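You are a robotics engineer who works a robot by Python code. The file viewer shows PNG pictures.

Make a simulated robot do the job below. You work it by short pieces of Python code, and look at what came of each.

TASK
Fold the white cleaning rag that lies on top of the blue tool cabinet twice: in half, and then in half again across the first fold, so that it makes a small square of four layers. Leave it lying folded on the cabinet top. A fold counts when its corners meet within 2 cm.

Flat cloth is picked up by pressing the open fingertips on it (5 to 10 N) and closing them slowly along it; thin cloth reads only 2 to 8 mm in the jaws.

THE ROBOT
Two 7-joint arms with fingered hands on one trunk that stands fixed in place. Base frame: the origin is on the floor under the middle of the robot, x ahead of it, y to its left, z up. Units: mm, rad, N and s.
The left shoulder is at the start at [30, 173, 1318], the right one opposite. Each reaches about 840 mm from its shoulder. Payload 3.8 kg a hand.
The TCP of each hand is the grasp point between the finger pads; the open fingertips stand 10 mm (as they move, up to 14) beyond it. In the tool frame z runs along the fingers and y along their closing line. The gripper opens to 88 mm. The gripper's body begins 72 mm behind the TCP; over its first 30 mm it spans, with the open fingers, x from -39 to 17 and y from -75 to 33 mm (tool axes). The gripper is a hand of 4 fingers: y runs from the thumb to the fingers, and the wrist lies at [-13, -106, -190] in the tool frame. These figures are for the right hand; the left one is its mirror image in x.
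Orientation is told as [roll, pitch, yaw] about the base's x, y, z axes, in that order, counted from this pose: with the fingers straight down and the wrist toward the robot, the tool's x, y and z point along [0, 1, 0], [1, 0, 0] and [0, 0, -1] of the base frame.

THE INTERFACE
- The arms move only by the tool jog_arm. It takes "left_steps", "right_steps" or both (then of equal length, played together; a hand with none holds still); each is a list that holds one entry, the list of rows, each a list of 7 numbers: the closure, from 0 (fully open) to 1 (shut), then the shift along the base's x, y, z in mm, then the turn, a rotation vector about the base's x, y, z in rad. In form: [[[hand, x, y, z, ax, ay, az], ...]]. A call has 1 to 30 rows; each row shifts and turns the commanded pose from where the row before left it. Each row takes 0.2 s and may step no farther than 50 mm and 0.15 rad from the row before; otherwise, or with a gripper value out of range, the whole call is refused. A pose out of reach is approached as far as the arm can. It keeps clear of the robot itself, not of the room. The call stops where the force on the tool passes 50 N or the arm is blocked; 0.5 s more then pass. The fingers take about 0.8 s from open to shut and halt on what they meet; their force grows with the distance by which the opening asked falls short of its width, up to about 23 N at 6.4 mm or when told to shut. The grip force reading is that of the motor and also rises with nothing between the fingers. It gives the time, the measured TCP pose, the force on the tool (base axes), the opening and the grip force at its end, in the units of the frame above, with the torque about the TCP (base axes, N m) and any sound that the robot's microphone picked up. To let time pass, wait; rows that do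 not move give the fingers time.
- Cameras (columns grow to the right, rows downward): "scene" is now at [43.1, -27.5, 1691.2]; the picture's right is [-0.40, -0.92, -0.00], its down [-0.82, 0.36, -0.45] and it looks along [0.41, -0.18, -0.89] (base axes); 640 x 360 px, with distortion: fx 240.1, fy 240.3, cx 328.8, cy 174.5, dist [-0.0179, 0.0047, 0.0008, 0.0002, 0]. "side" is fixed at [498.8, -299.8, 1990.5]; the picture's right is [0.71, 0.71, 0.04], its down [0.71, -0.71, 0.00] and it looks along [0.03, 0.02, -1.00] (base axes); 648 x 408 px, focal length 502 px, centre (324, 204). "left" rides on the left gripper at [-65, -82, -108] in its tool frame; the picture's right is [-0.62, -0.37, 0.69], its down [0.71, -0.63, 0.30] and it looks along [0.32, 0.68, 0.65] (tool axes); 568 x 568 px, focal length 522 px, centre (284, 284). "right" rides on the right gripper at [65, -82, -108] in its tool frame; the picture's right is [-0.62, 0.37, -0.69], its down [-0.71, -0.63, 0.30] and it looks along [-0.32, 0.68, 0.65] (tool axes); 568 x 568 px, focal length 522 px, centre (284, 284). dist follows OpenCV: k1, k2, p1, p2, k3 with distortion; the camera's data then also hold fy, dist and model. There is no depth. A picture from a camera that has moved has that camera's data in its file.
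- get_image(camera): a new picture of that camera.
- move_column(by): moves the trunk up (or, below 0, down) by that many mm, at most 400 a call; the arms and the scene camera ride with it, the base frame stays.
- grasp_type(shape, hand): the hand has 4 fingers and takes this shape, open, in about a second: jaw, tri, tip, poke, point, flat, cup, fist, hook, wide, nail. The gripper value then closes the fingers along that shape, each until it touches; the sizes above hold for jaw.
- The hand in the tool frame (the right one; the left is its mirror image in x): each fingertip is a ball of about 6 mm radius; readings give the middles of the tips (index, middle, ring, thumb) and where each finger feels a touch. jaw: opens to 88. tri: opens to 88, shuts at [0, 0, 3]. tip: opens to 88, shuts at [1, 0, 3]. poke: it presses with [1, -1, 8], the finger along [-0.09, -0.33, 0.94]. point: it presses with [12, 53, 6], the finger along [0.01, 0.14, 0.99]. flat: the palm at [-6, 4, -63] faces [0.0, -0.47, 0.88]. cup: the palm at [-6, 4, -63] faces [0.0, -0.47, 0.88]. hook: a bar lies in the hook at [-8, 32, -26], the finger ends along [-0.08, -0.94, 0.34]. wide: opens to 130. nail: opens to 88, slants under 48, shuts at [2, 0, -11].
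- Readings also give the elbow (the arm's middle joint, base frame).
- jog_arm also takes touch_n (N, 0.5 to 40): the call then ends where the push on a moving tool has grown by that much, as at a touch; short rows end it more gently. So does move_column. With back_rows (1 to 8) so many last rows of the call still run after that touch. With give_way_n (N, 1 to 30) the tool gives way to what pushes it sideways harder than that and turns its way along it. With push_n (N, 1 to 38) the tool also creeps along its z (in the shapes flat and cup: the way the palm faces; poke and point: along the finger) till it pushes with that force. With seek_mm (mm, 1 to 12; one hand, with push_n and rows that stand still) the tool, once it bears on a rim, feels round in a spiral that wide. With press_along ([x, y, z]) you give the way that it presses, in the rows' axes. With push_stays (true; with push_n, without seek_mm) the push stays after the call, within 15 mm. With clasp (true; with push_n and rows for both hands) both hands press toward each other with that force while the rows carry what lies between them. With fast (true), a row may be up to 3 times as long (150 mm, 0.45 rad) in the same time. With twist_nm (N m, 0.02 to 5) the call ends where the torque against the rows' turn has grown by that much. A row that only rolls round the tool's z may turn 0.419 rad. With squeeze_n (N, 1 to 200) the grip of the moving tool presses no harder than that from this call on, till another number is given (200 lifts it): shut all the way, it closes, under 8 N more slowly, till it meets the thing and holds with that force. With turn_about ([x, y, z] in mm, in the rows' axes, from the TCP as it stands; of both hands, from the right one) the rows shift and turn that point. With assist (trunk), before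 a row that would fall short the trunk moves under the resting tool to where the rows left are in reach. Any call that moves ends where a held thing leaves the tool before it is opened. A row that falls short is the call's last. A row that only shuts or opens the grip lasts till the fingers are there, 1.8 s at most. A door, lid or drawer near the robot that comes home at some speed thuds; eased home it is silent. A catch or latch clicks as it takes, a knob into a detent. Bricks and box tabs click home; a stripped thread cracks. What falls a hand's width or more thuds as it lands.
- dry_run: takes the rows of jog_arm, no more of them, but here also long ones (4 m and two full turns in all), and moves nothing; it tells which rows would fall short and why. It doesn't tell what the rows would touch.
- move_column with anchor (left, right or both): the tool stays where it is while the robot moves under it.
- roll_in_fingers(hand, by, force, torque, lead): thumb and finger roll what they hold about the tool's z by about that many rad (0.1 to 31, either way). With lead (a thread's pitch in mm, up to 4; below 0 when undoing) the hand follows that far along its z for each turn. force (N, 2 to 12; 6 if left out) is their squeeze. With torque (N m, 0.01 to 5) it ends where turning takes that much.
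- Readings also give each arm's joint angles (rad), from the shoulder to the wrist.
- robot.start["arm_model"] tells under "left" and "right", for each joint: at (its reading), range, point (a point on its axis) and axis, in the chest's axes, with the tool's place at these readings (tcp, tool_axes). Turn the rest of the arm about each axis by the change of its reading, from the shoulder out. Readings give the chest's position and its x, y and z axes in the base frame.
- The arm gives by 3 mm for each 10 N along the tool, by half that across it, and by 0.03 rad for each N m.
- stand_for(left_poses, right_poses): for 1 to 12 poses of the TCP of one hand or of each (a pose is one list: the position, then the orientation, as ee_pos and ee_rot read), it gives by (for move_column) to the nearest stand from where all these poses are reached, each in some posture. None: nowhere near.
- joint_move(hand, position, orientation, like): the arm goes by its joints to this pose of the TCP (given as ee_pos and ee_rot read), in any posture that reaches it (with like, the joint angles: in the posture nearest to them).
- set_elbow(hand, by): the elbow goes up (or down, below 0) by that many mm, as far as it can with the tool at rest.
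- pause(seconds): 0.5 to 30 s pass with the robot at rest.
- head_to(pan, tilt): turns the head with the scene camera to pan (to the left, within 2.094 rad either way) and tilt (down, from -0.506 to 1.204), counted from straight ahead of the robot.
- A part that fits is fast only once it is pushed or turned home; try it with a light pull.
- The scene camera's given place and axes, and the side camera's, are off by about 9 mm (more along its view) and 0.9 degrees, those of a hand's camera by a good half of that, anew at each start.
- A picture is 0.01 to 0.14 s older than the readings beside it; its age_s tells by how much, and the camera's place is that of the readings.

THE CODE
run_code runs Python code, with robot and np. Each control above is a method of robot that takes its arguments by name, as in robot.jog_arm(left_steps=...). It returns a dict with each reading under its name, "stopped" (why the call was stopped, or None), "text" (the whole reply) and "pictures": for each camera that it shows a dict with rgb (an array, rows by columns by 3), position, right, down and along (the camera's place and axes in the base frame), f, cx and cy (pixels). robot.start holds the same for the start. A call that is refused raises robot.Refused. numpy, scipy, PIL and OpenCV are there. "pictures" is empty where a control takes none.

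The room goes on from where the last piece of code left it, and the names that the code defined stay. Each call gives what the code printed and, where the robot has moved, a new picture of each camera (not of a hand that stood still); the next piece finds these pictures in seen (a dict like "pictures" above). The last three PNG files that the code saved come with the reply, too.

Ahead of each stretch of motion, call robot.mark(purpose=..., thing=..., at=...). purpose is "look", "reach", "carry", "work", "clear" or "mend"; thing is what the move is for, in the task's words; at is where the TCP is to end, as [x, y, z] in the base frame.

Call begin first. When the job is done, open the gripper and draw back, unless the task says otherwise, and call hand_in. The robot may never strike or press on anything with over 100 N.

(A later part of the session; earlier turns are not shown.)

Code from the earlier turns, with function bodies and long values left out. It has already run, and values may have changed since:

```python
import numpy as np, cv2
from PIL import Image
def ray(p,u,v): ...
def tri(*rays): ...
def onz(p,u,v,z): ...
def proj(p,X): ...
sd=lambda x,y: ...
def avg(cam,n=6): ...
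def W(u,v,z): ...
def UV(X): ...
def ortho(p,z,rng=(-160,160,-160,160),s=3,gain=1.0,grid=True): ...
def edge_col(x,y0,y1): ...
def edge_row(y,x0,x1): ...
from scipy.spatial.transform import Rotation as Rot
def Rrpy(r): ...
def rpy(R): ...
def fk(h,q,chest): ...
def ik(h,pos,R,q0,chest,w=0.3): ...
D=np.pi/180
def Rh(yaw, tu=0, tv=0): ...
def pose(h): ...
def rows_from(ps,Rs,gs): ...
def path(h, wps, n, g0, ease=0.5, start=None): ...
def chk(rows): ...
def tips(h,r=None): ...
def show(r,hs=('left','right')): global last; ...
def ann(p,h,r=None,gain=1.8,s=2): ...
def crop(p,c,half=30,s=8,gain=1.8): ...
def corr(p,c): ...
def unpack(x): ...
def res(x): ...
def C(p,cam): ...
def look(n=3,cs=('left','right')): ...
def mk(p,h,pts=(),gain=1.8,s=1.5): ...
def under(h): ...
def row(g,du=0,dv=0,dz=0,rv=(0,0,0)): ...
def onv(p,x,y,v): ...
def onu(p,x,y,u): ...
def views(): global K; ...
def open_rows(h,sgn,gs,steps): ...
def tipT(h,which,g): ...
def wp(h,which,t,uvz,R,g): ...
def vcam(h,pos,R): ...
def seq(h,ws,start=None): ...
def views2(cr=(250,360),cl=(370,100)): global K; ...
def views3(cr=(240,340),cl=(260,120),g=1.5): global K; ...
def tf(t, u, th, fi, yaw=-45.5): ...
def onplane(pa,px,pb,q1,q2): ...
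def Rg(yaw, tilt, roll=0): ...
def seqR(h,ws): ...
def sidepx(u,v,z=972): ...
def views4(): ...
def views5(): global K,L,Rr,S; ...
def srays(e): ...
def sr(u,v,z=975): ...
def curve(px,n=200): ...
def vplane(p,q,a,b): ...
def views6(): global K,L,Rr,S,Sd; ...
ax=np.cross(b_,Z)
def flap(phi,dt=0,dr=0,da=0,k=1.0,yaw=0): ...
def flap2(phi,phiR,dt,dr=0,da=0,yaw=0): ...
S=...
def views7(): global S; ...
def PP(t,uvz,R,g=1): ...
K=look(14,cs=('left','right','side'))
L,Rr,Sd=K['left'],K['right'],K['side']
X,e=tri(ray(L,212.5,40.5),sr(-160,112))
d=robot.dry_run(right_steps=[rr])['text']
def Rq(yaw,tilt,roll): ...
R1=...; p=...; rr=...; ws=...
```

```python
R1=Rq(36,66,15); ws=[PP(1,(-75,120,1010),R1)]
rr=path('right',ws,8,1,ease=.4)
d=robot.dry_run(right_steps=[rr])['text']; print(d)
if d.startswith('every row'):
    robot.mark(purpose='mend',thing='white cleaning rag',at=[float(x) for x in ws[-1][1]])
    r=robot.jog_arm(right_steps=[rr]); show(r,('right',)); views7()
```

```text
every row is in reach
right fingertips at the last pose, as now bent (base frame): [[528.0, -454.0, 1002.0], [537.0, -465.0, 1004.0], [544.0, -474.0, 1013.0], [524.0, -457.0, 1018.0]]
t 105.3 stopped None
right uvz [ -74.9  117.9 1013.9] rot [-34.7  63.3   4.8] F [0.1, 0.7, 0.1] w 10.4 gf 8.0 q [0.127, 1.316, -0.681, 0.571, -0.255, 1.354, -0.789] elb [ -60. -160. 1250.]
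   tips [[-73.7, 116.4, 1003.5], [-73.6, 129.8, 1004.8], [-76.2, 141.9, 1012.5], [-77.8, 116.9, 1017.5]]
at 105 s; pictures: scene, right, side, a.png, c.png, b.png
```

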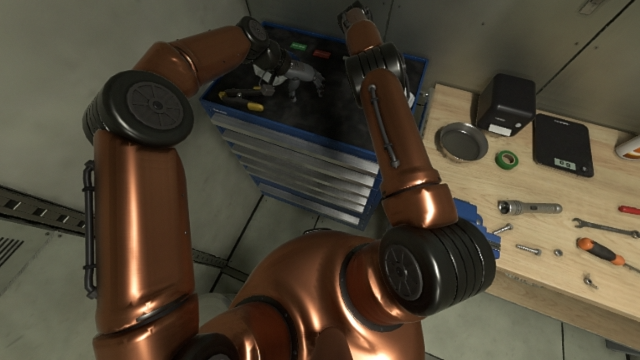

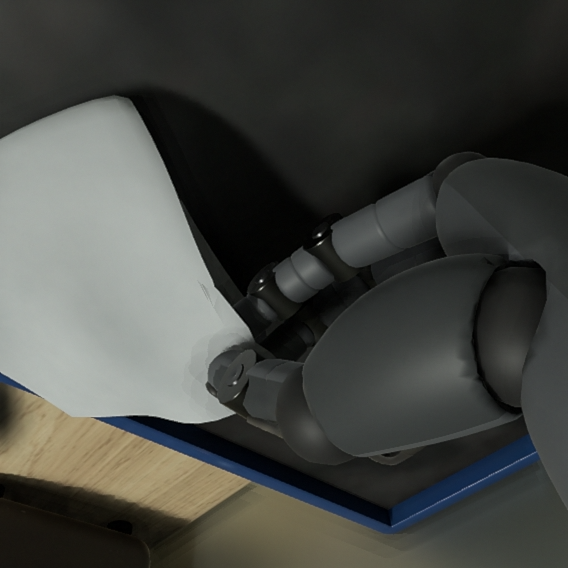

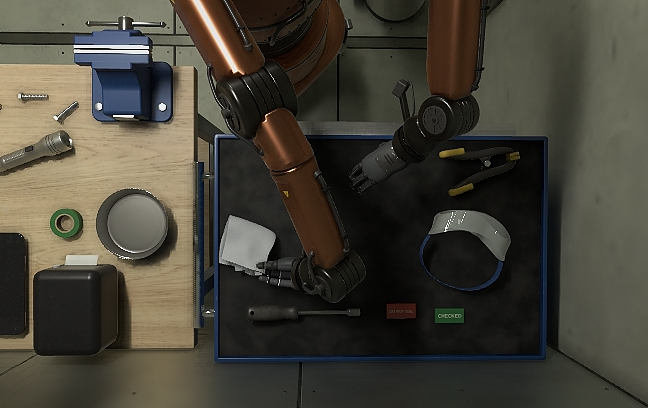

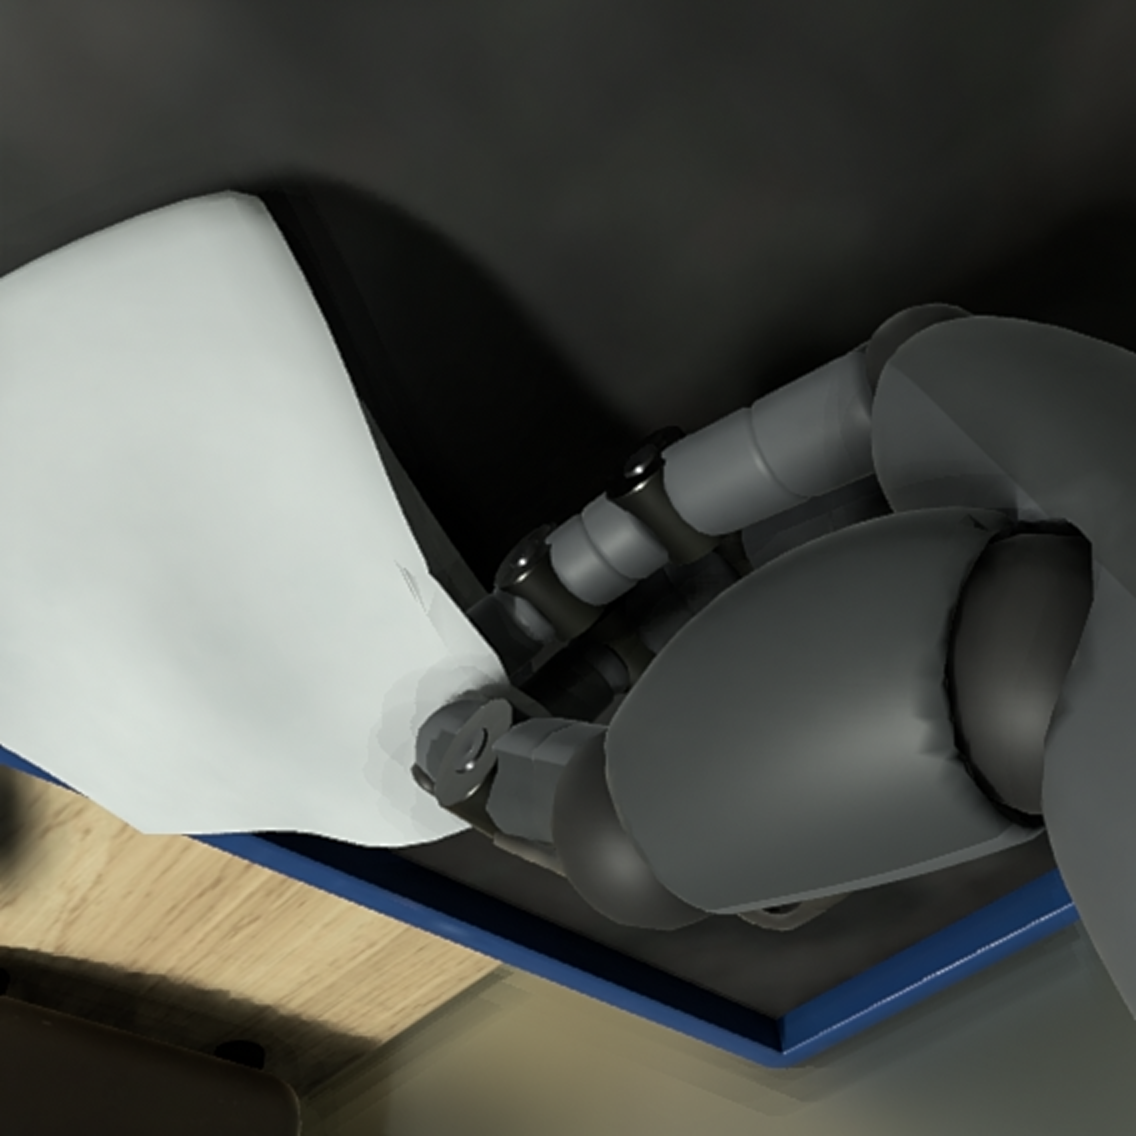

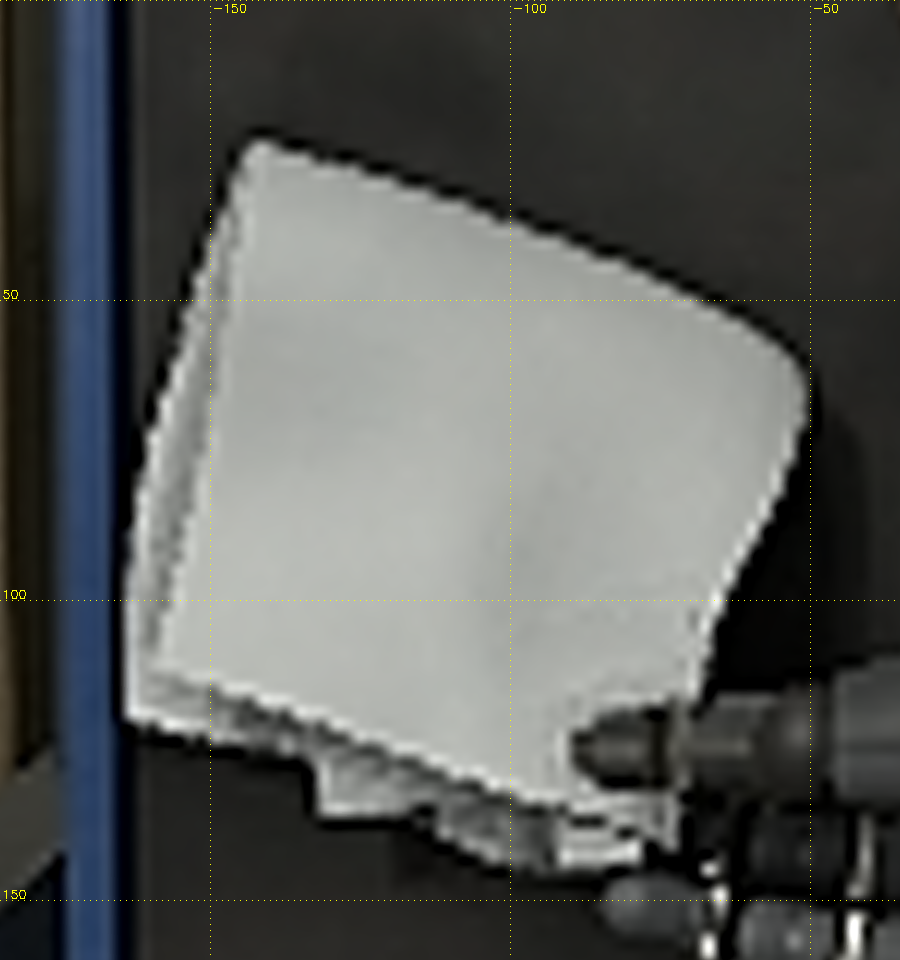

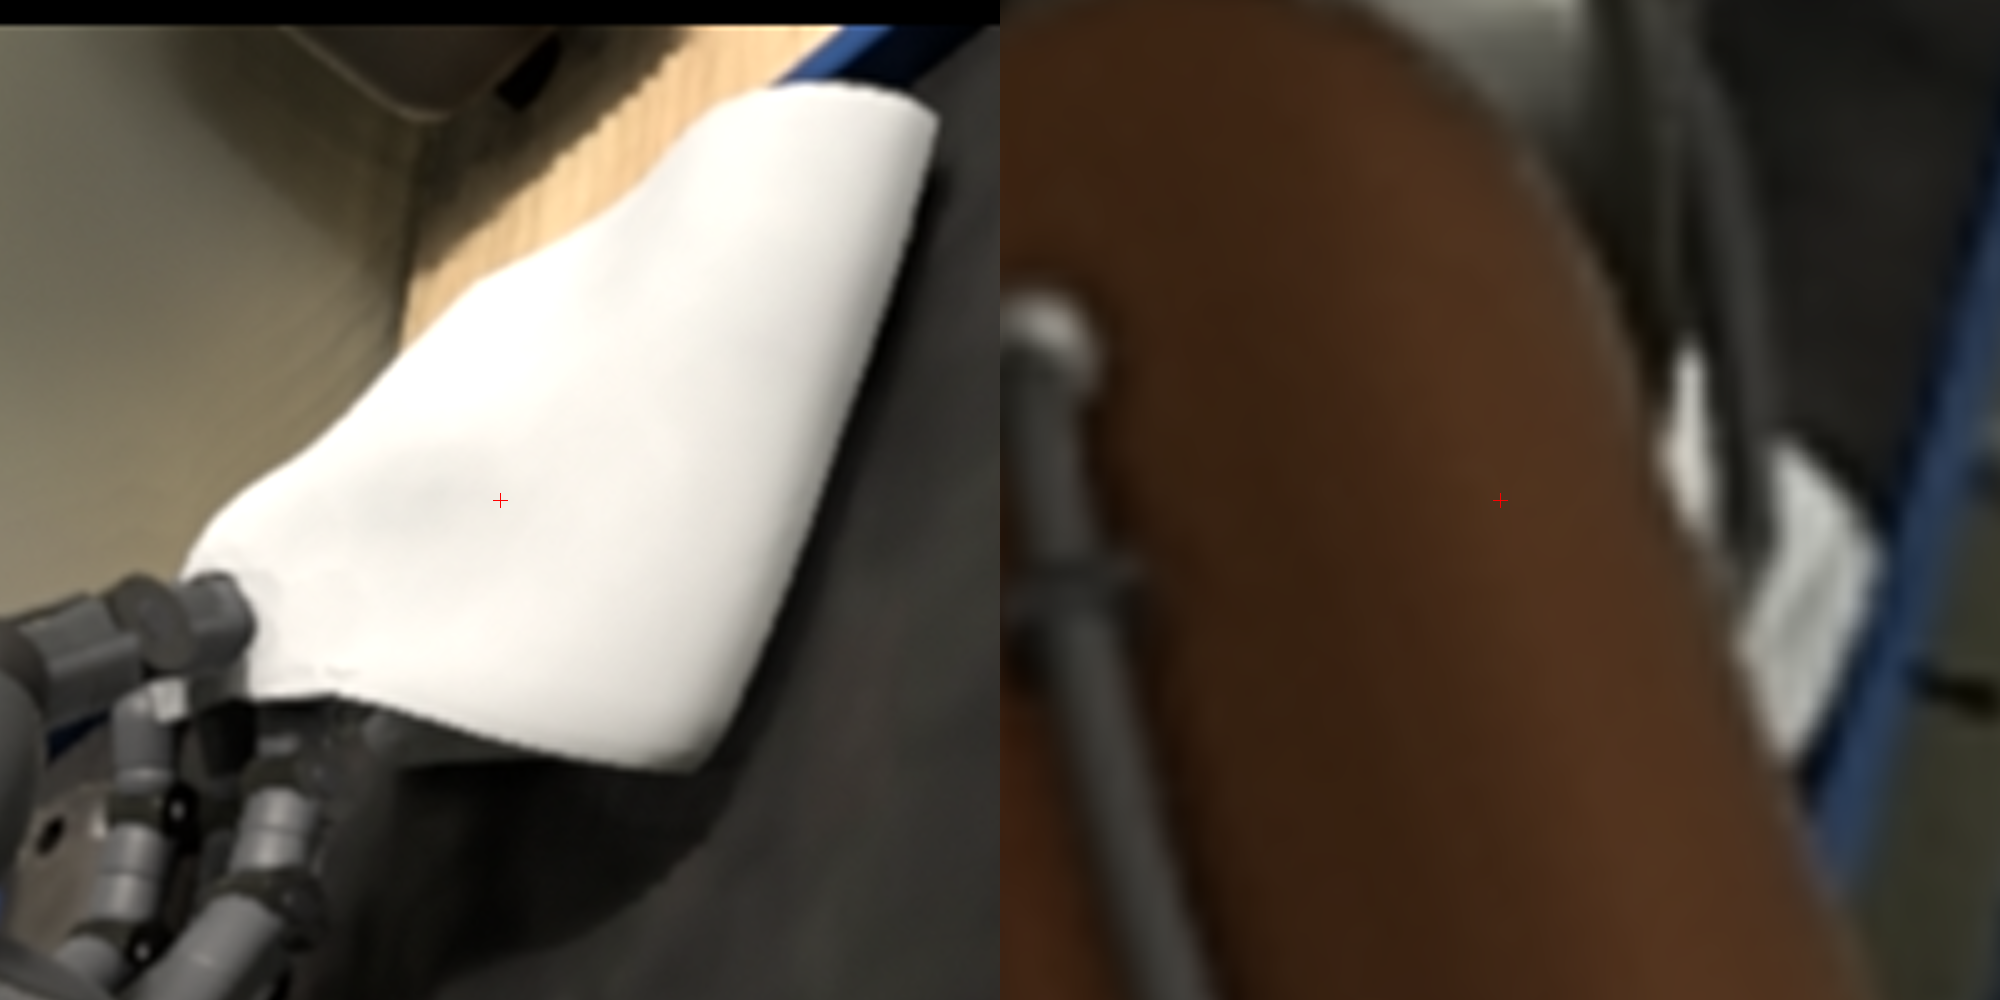

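```python
ws=[PP(.5,(-55,121,1004),Rq(46,67,13)),PP(1,(-34,119,1001),Rq(57,68,11))]
rr=path('right',ws,9,1,ease=.3); print(chk(rr))
d=robot.dry_run(right_steps=[rr])['text']; print(d)
if d.startswith('every row'):
    robot.mark(purpose='mend',thing='white cleaning rag',at=[float(x) for x in ws[-1][1]])
    r=robot.jog_arm(right_steps=[rr]); show(r,('right',)); views7()
    Image.fromarray(ortho(Sd,975,rng=(-175,-15,10,170),s=6,gain=1.15)).save('c.png')
```

```text
(np.float64(5.4), np.float64(0.049))
every row is in reach
right fingertips at the last pose, as now bent (base frame): [[554.0, -425.0, 994.0], [567.0, -432.0, 995.0], [578.0, -438.0, 1002.0], [555.0, -429.0, 1009.0]]
t 107.6 stopped None
right uvz [ -33.2  116.9 1004.6] rot [-30.3  70.4  28.4] F [0.1, -0.1, -0.6] w 10.4 gf 8.3 q [0.024, 1.346, -0.67, 0.661, -0.349, 1.251, -0.995] elb [ -32. -175. 1249.]
   tips [[-33.7, 114.3, 994.3], [-29.0, 127.0, 994.3], [-26.7, 139.8, 1000.9], [-35.7, 115.9, 1009.4]]
at 108 s; pictures: scene, right, side, a.png, b.png, c.png
```

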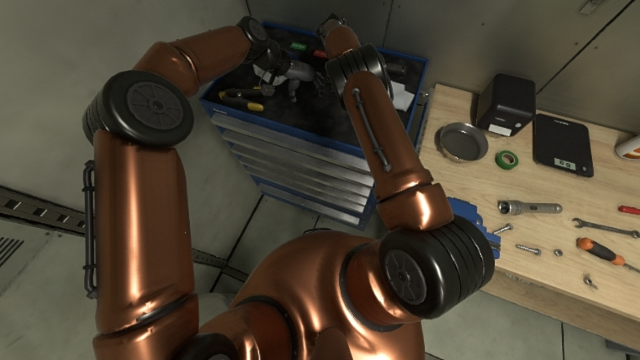

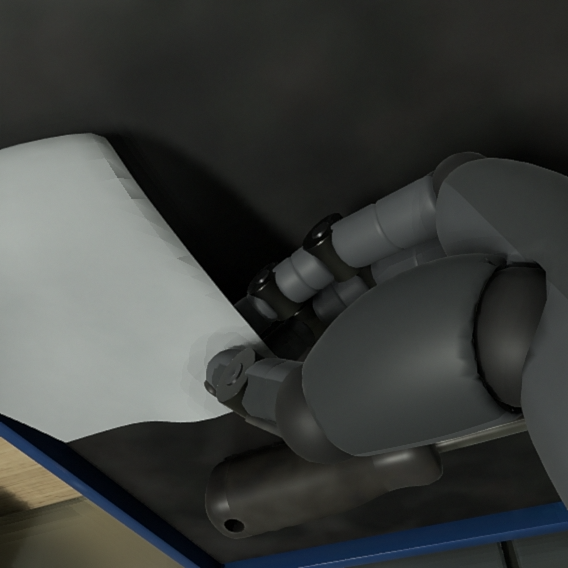

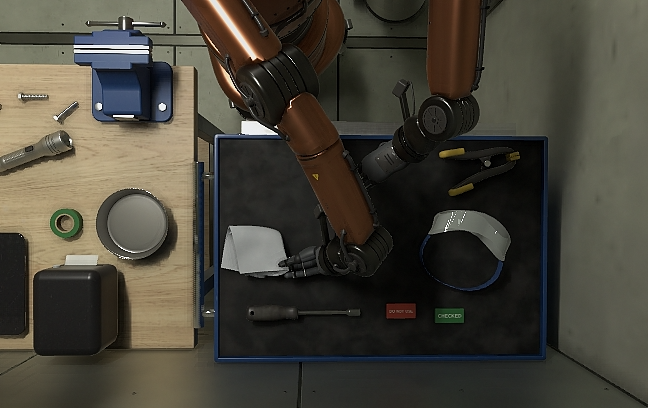

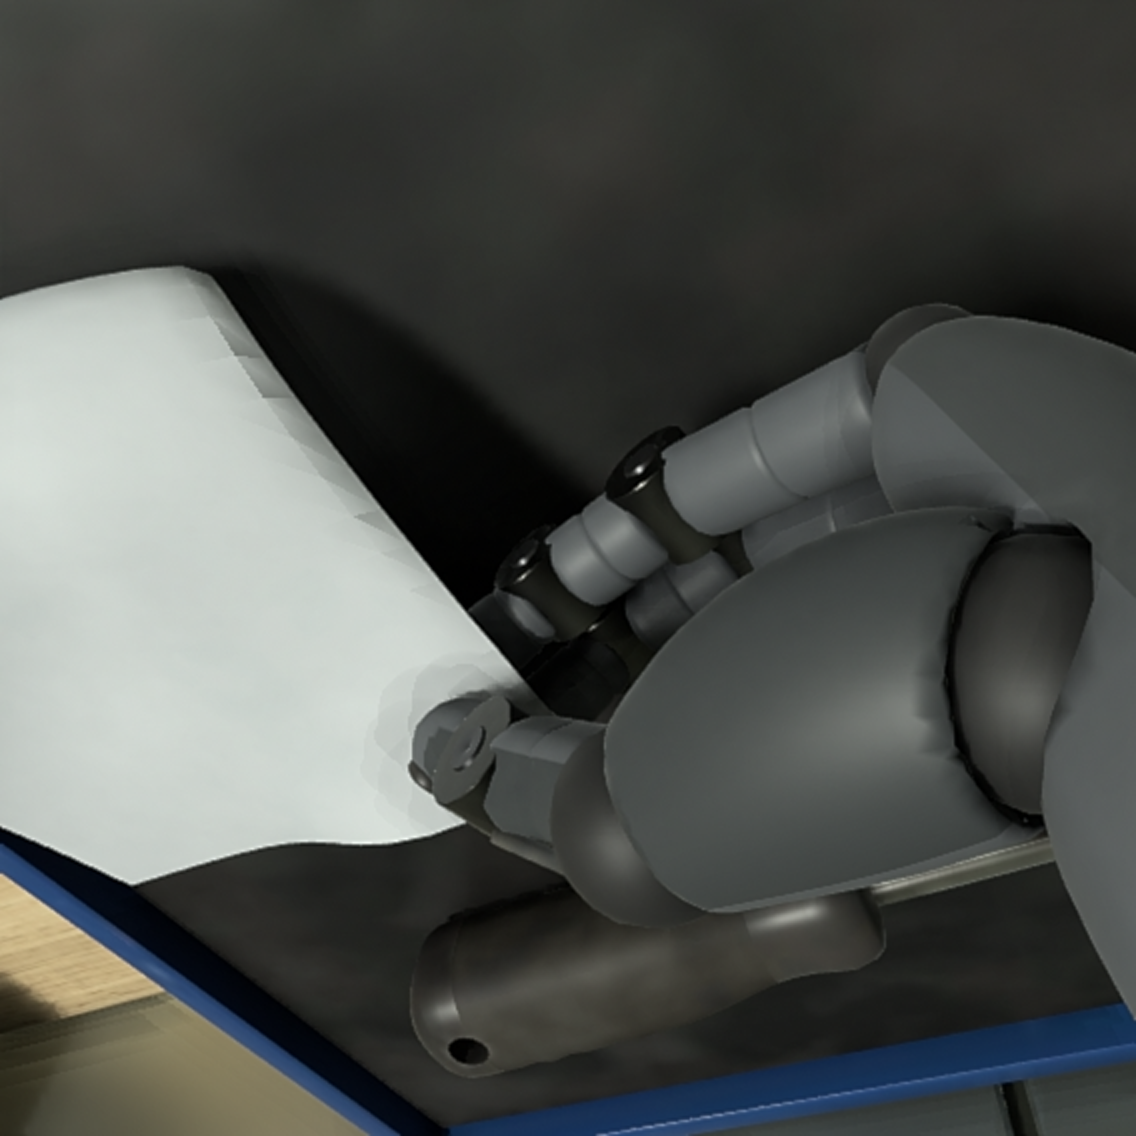

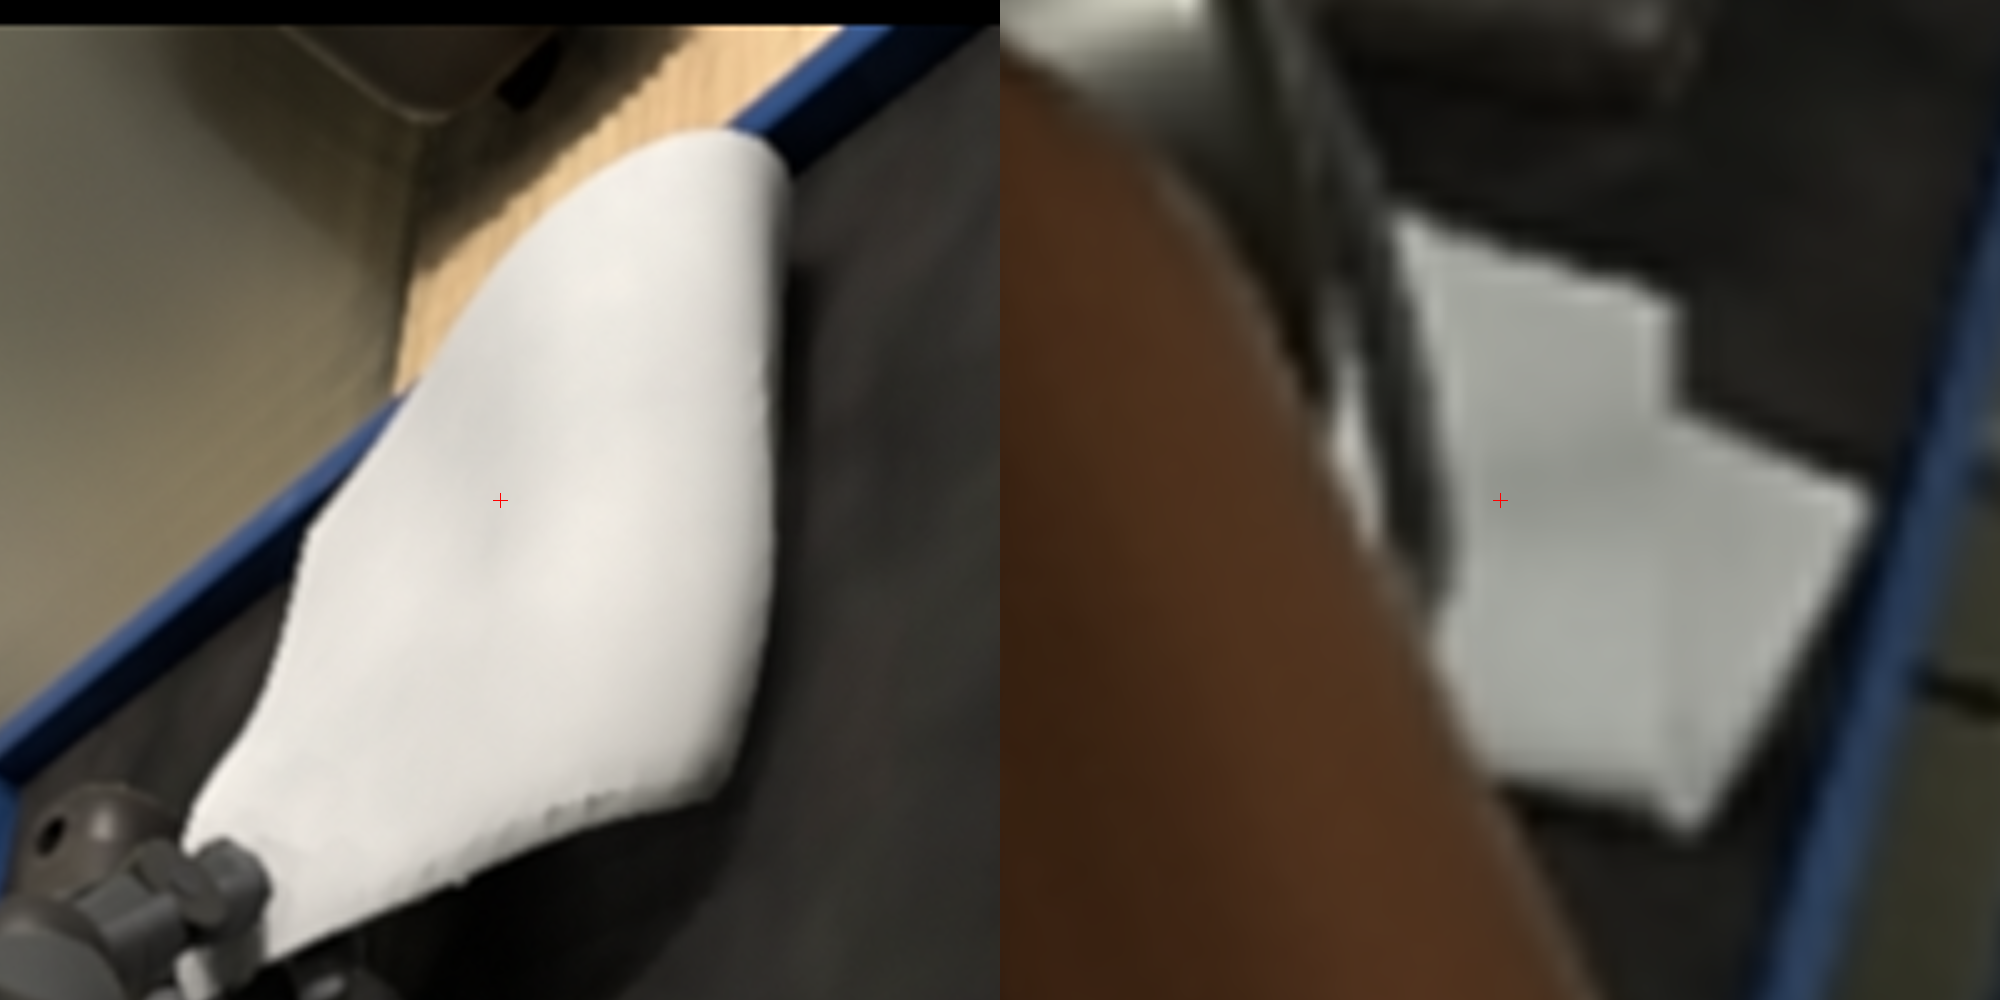

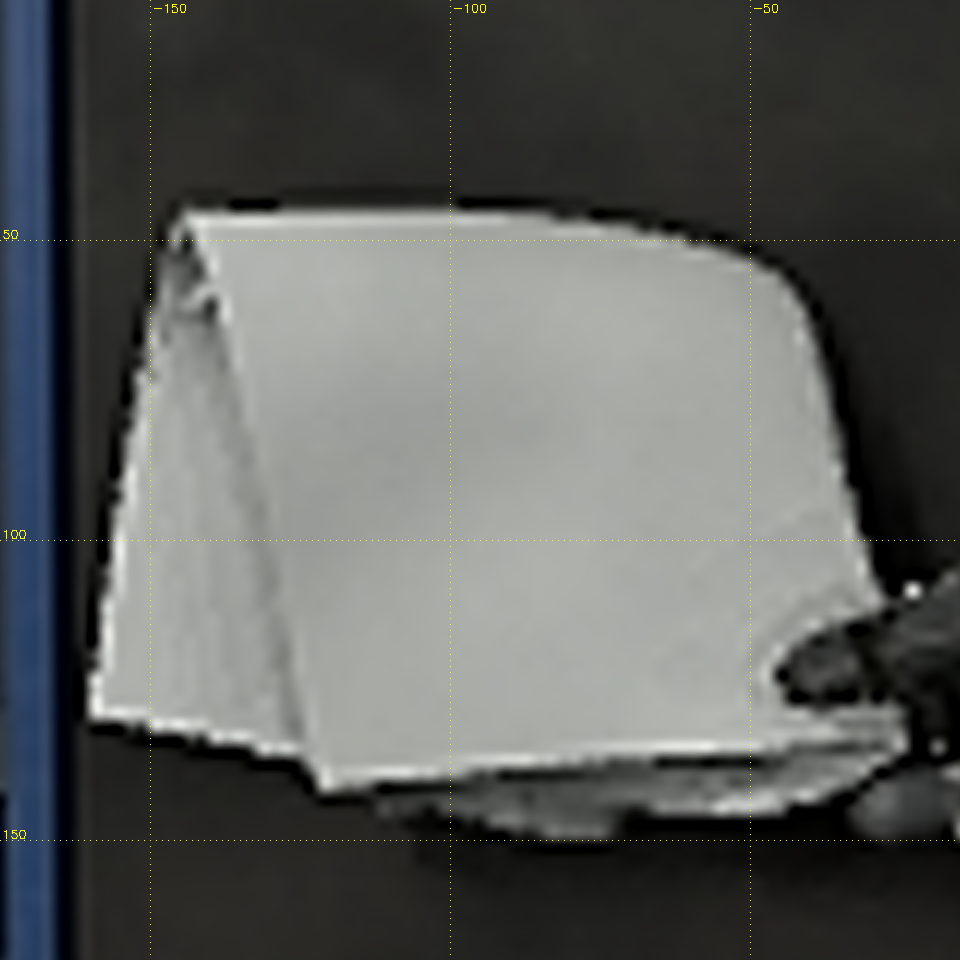

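```python
K=look(12,cs=('side',)); I0=ortho(K['side'],978,rng=(-175,-15,100,170),s=9,gain=1.3)
ws=[PP(1,(-54,120,1001),Rq(47,68,11))]
rr=path('right',ws,7,1,ease=.3); print(chk(rr))
d=robot.dry_run(right_steps=[rr])['text']; print(d)
if d.startswith('every row'):
    robot.mark(purpose='mend',thing='white cleaning rag',at=[float(x) for x in ws[-1][1]])
    r=robot.jog_arm(right_steps=[rr]); show(r,('right',)); views7()
    K=look(12,cs=('side',)); I1=ortho(K['side'],978,rng=(-175,-15,100,170),s=9,gain=1.3)
    Image.fromarray(np.vstack([I0,I1])).save('c.png')
```

```text
(np.float64(3.4), np.float64(0.028))
every row is in reach
right fingertips at the last pose, as now bent (base frame): [[542.0, -440.0, 995.0], [553.0, -448.0, 996.0], [563.0, -457.0, 1003.0], [541.0, -443.0, 1010.0]]
t 109.5 stopped None
right uvz [ -52.5  118.2 1005.2] rot [-30.5  68.8  18.9] F [0.5, -0.3, -0.2] w 10.4 gf 7.7 q [0.124, 1.398, -0.661, 0.461, -0.302, 1.403, -0.937] elb [ -50. -159. 1223.]
   tips [[-52.4, 115.7, 994.9], [-49.8, 129.0, 995.1], [-49.7, 141.9, 1001.9], [-55.0, 116.7, 1009.9]]
at 109 s; pictures: scene, right, side, a.png, b.png, c.png
```

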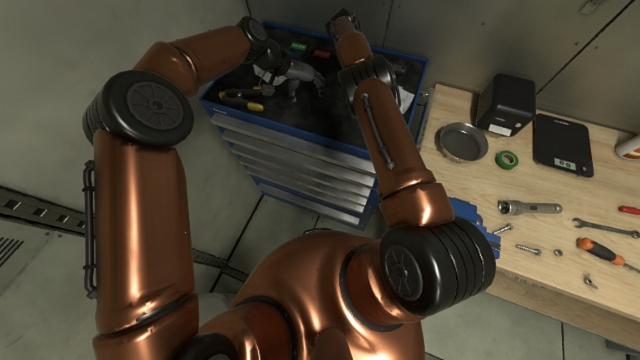

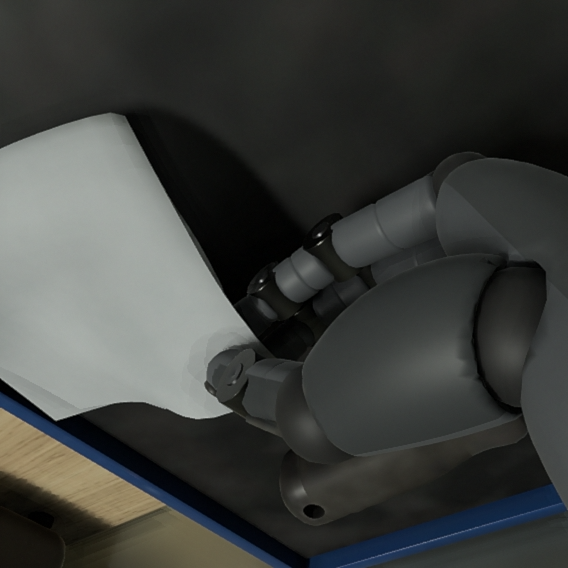

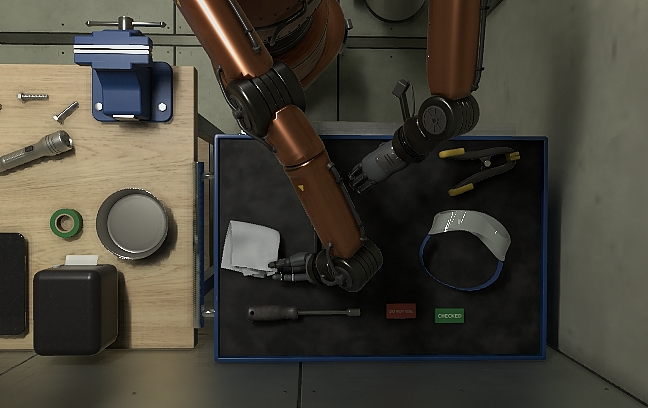

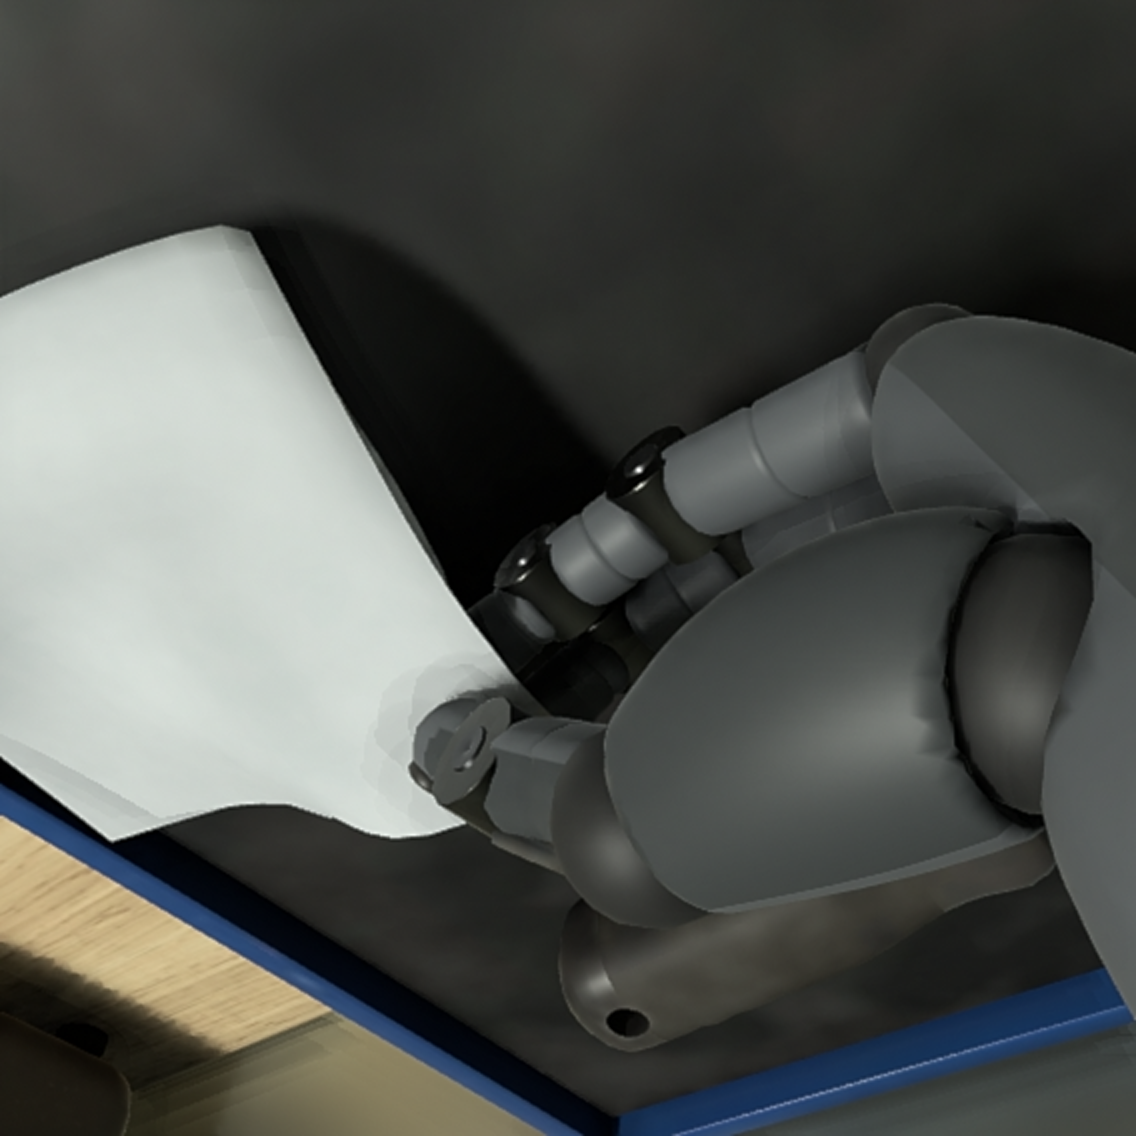

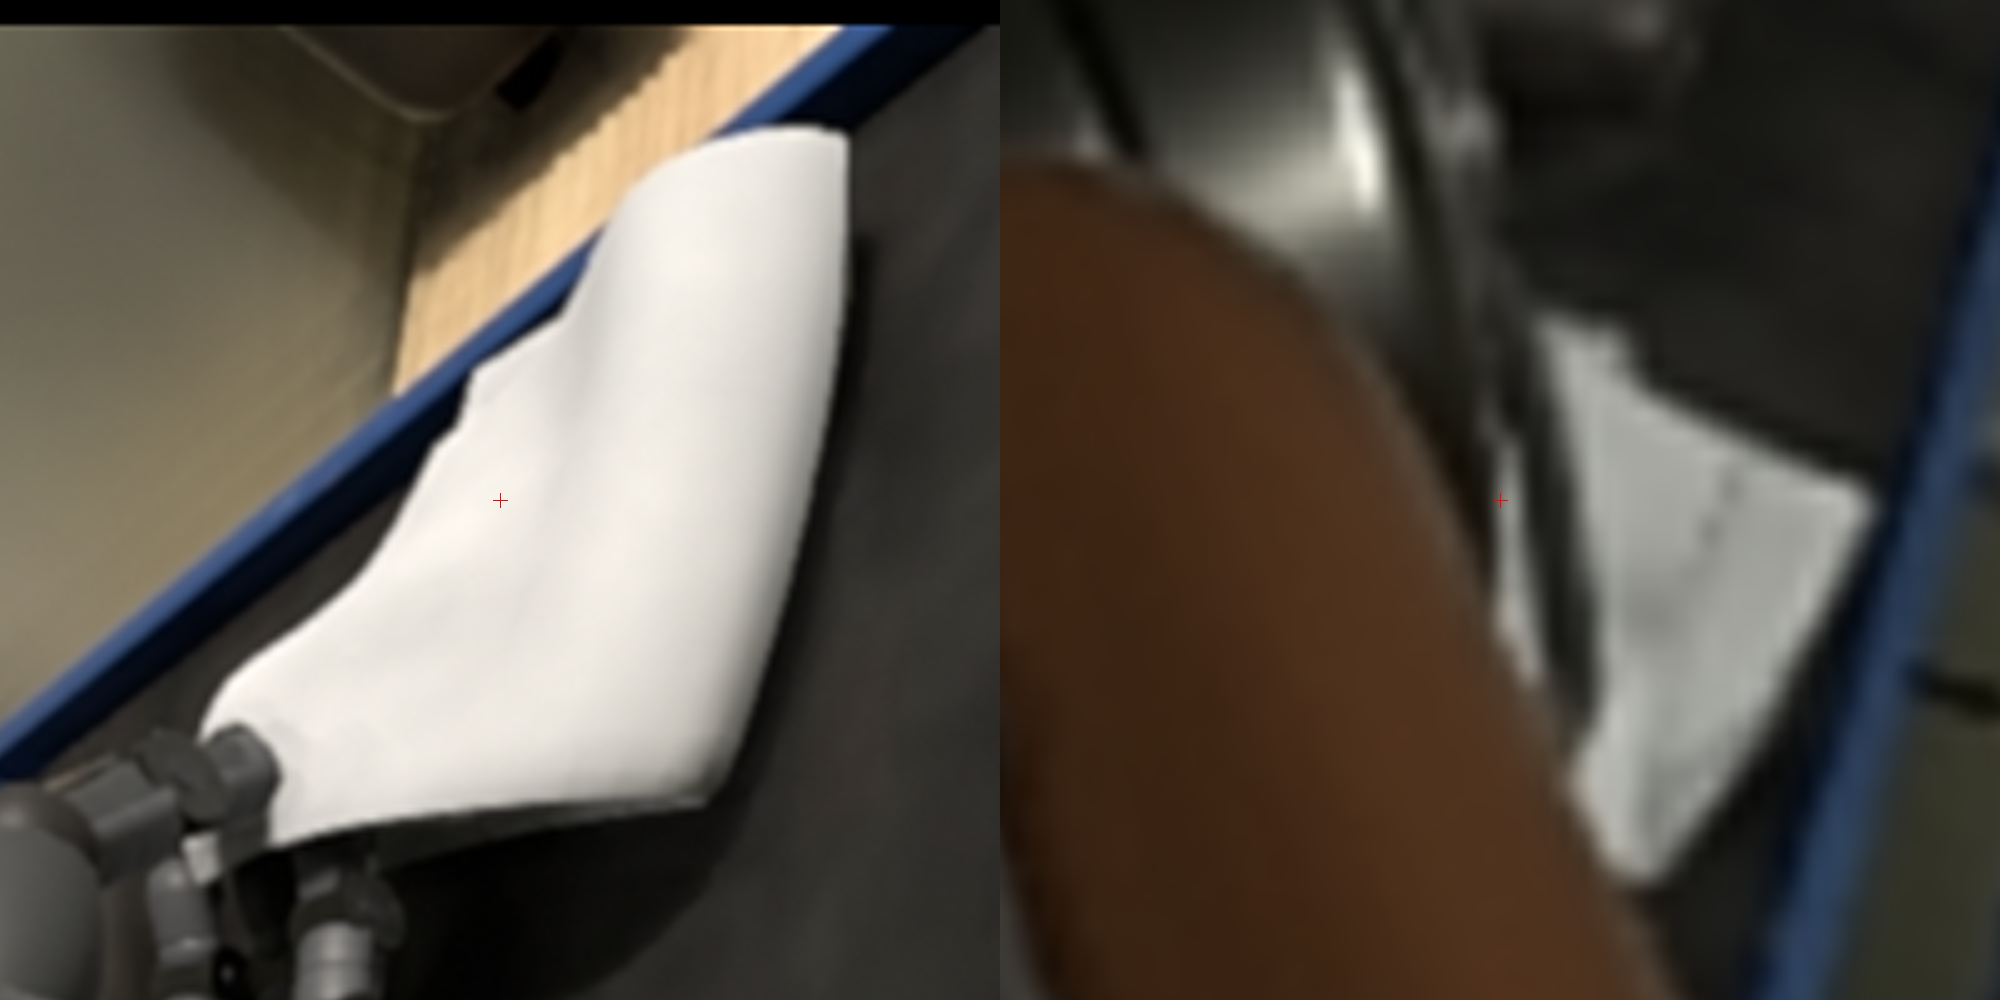

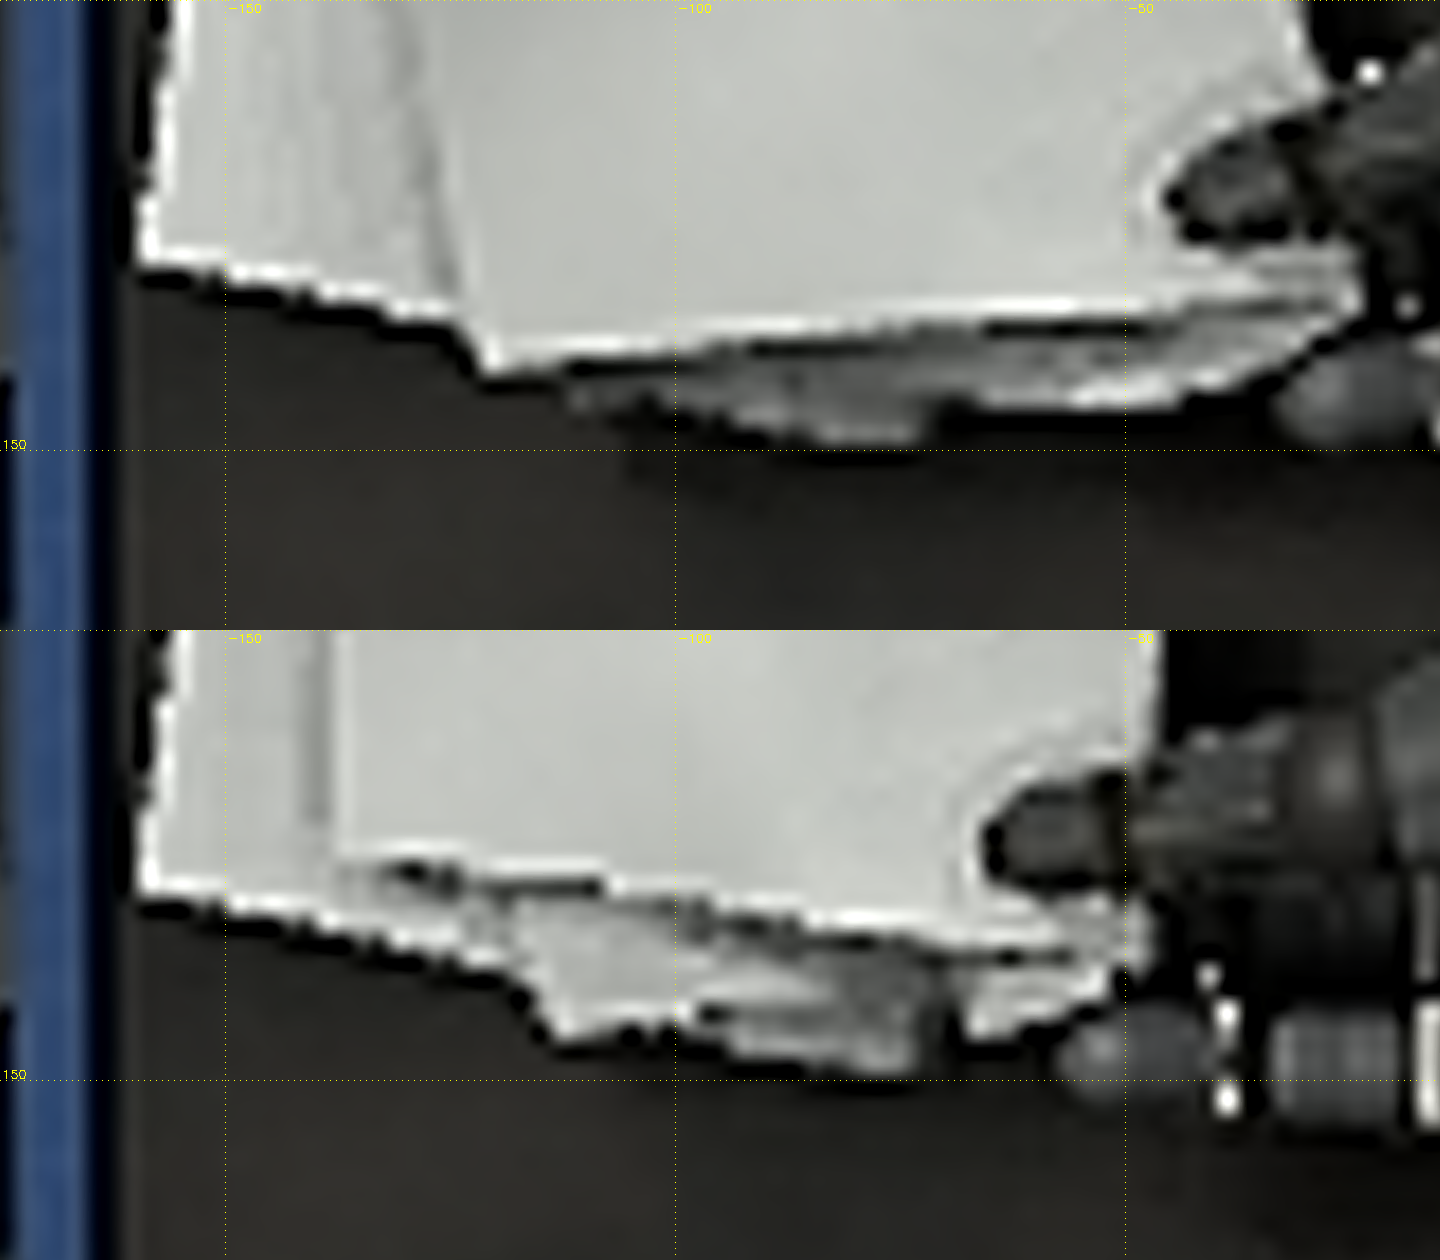

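```python
ws=[PP(.38,(-34,118,1000),Rq(56,62,8)),PP(1,(2,110,998),Rq(60,50,2))]
rr=path('right',ws,13,1,ease=.3); print(chk(rr))
d=robot.dry_run(right_steps=[rr])['text']; print(d)
def views8(rng=(-175,25,0,180),cl=(235,130)):
    global K,L,Rr,S,Sd
    K=look(8,cs=('left','right','side')); L,Rr,Sd=K['left'],K['right'],K['side']; S=avg('scene',8)
    Image.fromarray(mk(Rr,None,gain=1.25,s=1.6)).save('a.png')
    Image.fromarray(np.hstack([crop(L,cl,130,3,1.3),crop(S,(388,95),30,13,1.2)])).save('b.png')
    Image.fromarray(ortho(Sd,978,rng=rng,s=5,gain=1.15)).save('c.png')
if d.startswith('every row'):
    robot.mark(purpose='mend',thing='white cleaning rag',at=[float(x) for x in ws[-1][1]])
    r=robot.jog_arm(right_steps=[rr]); show(r,('right',)); views8()
```

```text
(np.float64(5.0), np.float64(0.046))
every row is in reach
right fingertips at the last pose, as now bent (base frame): [[573.0, -392.0, 993.0], [586.0, -398.0, 992.0], [597.0, -406.0, 998.0], [572.0, -401.0, 1006.0]]
t 112.5 stopped None
right uvz [2.0000e-01 1.1020e+02 1.0029e+03] rot [-2.4 51.1 58. ] F [0.3, -0.1, -0.4] w 11.0 gf 7.5 q [0.129, 1.237, -0.44, 0.62, -0.175, 1.265, -1.244] elb [ -63. -160. 1270.]
   tips [[3.6, 104.1, 992.2], [7.4, 118.2, 991.4], [10.3, 131.3, 996.9], [-3.8, 110.5, 1006.6]]
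at 112 s; pictures: scene, right, side, a.png, b.png, c.png
```

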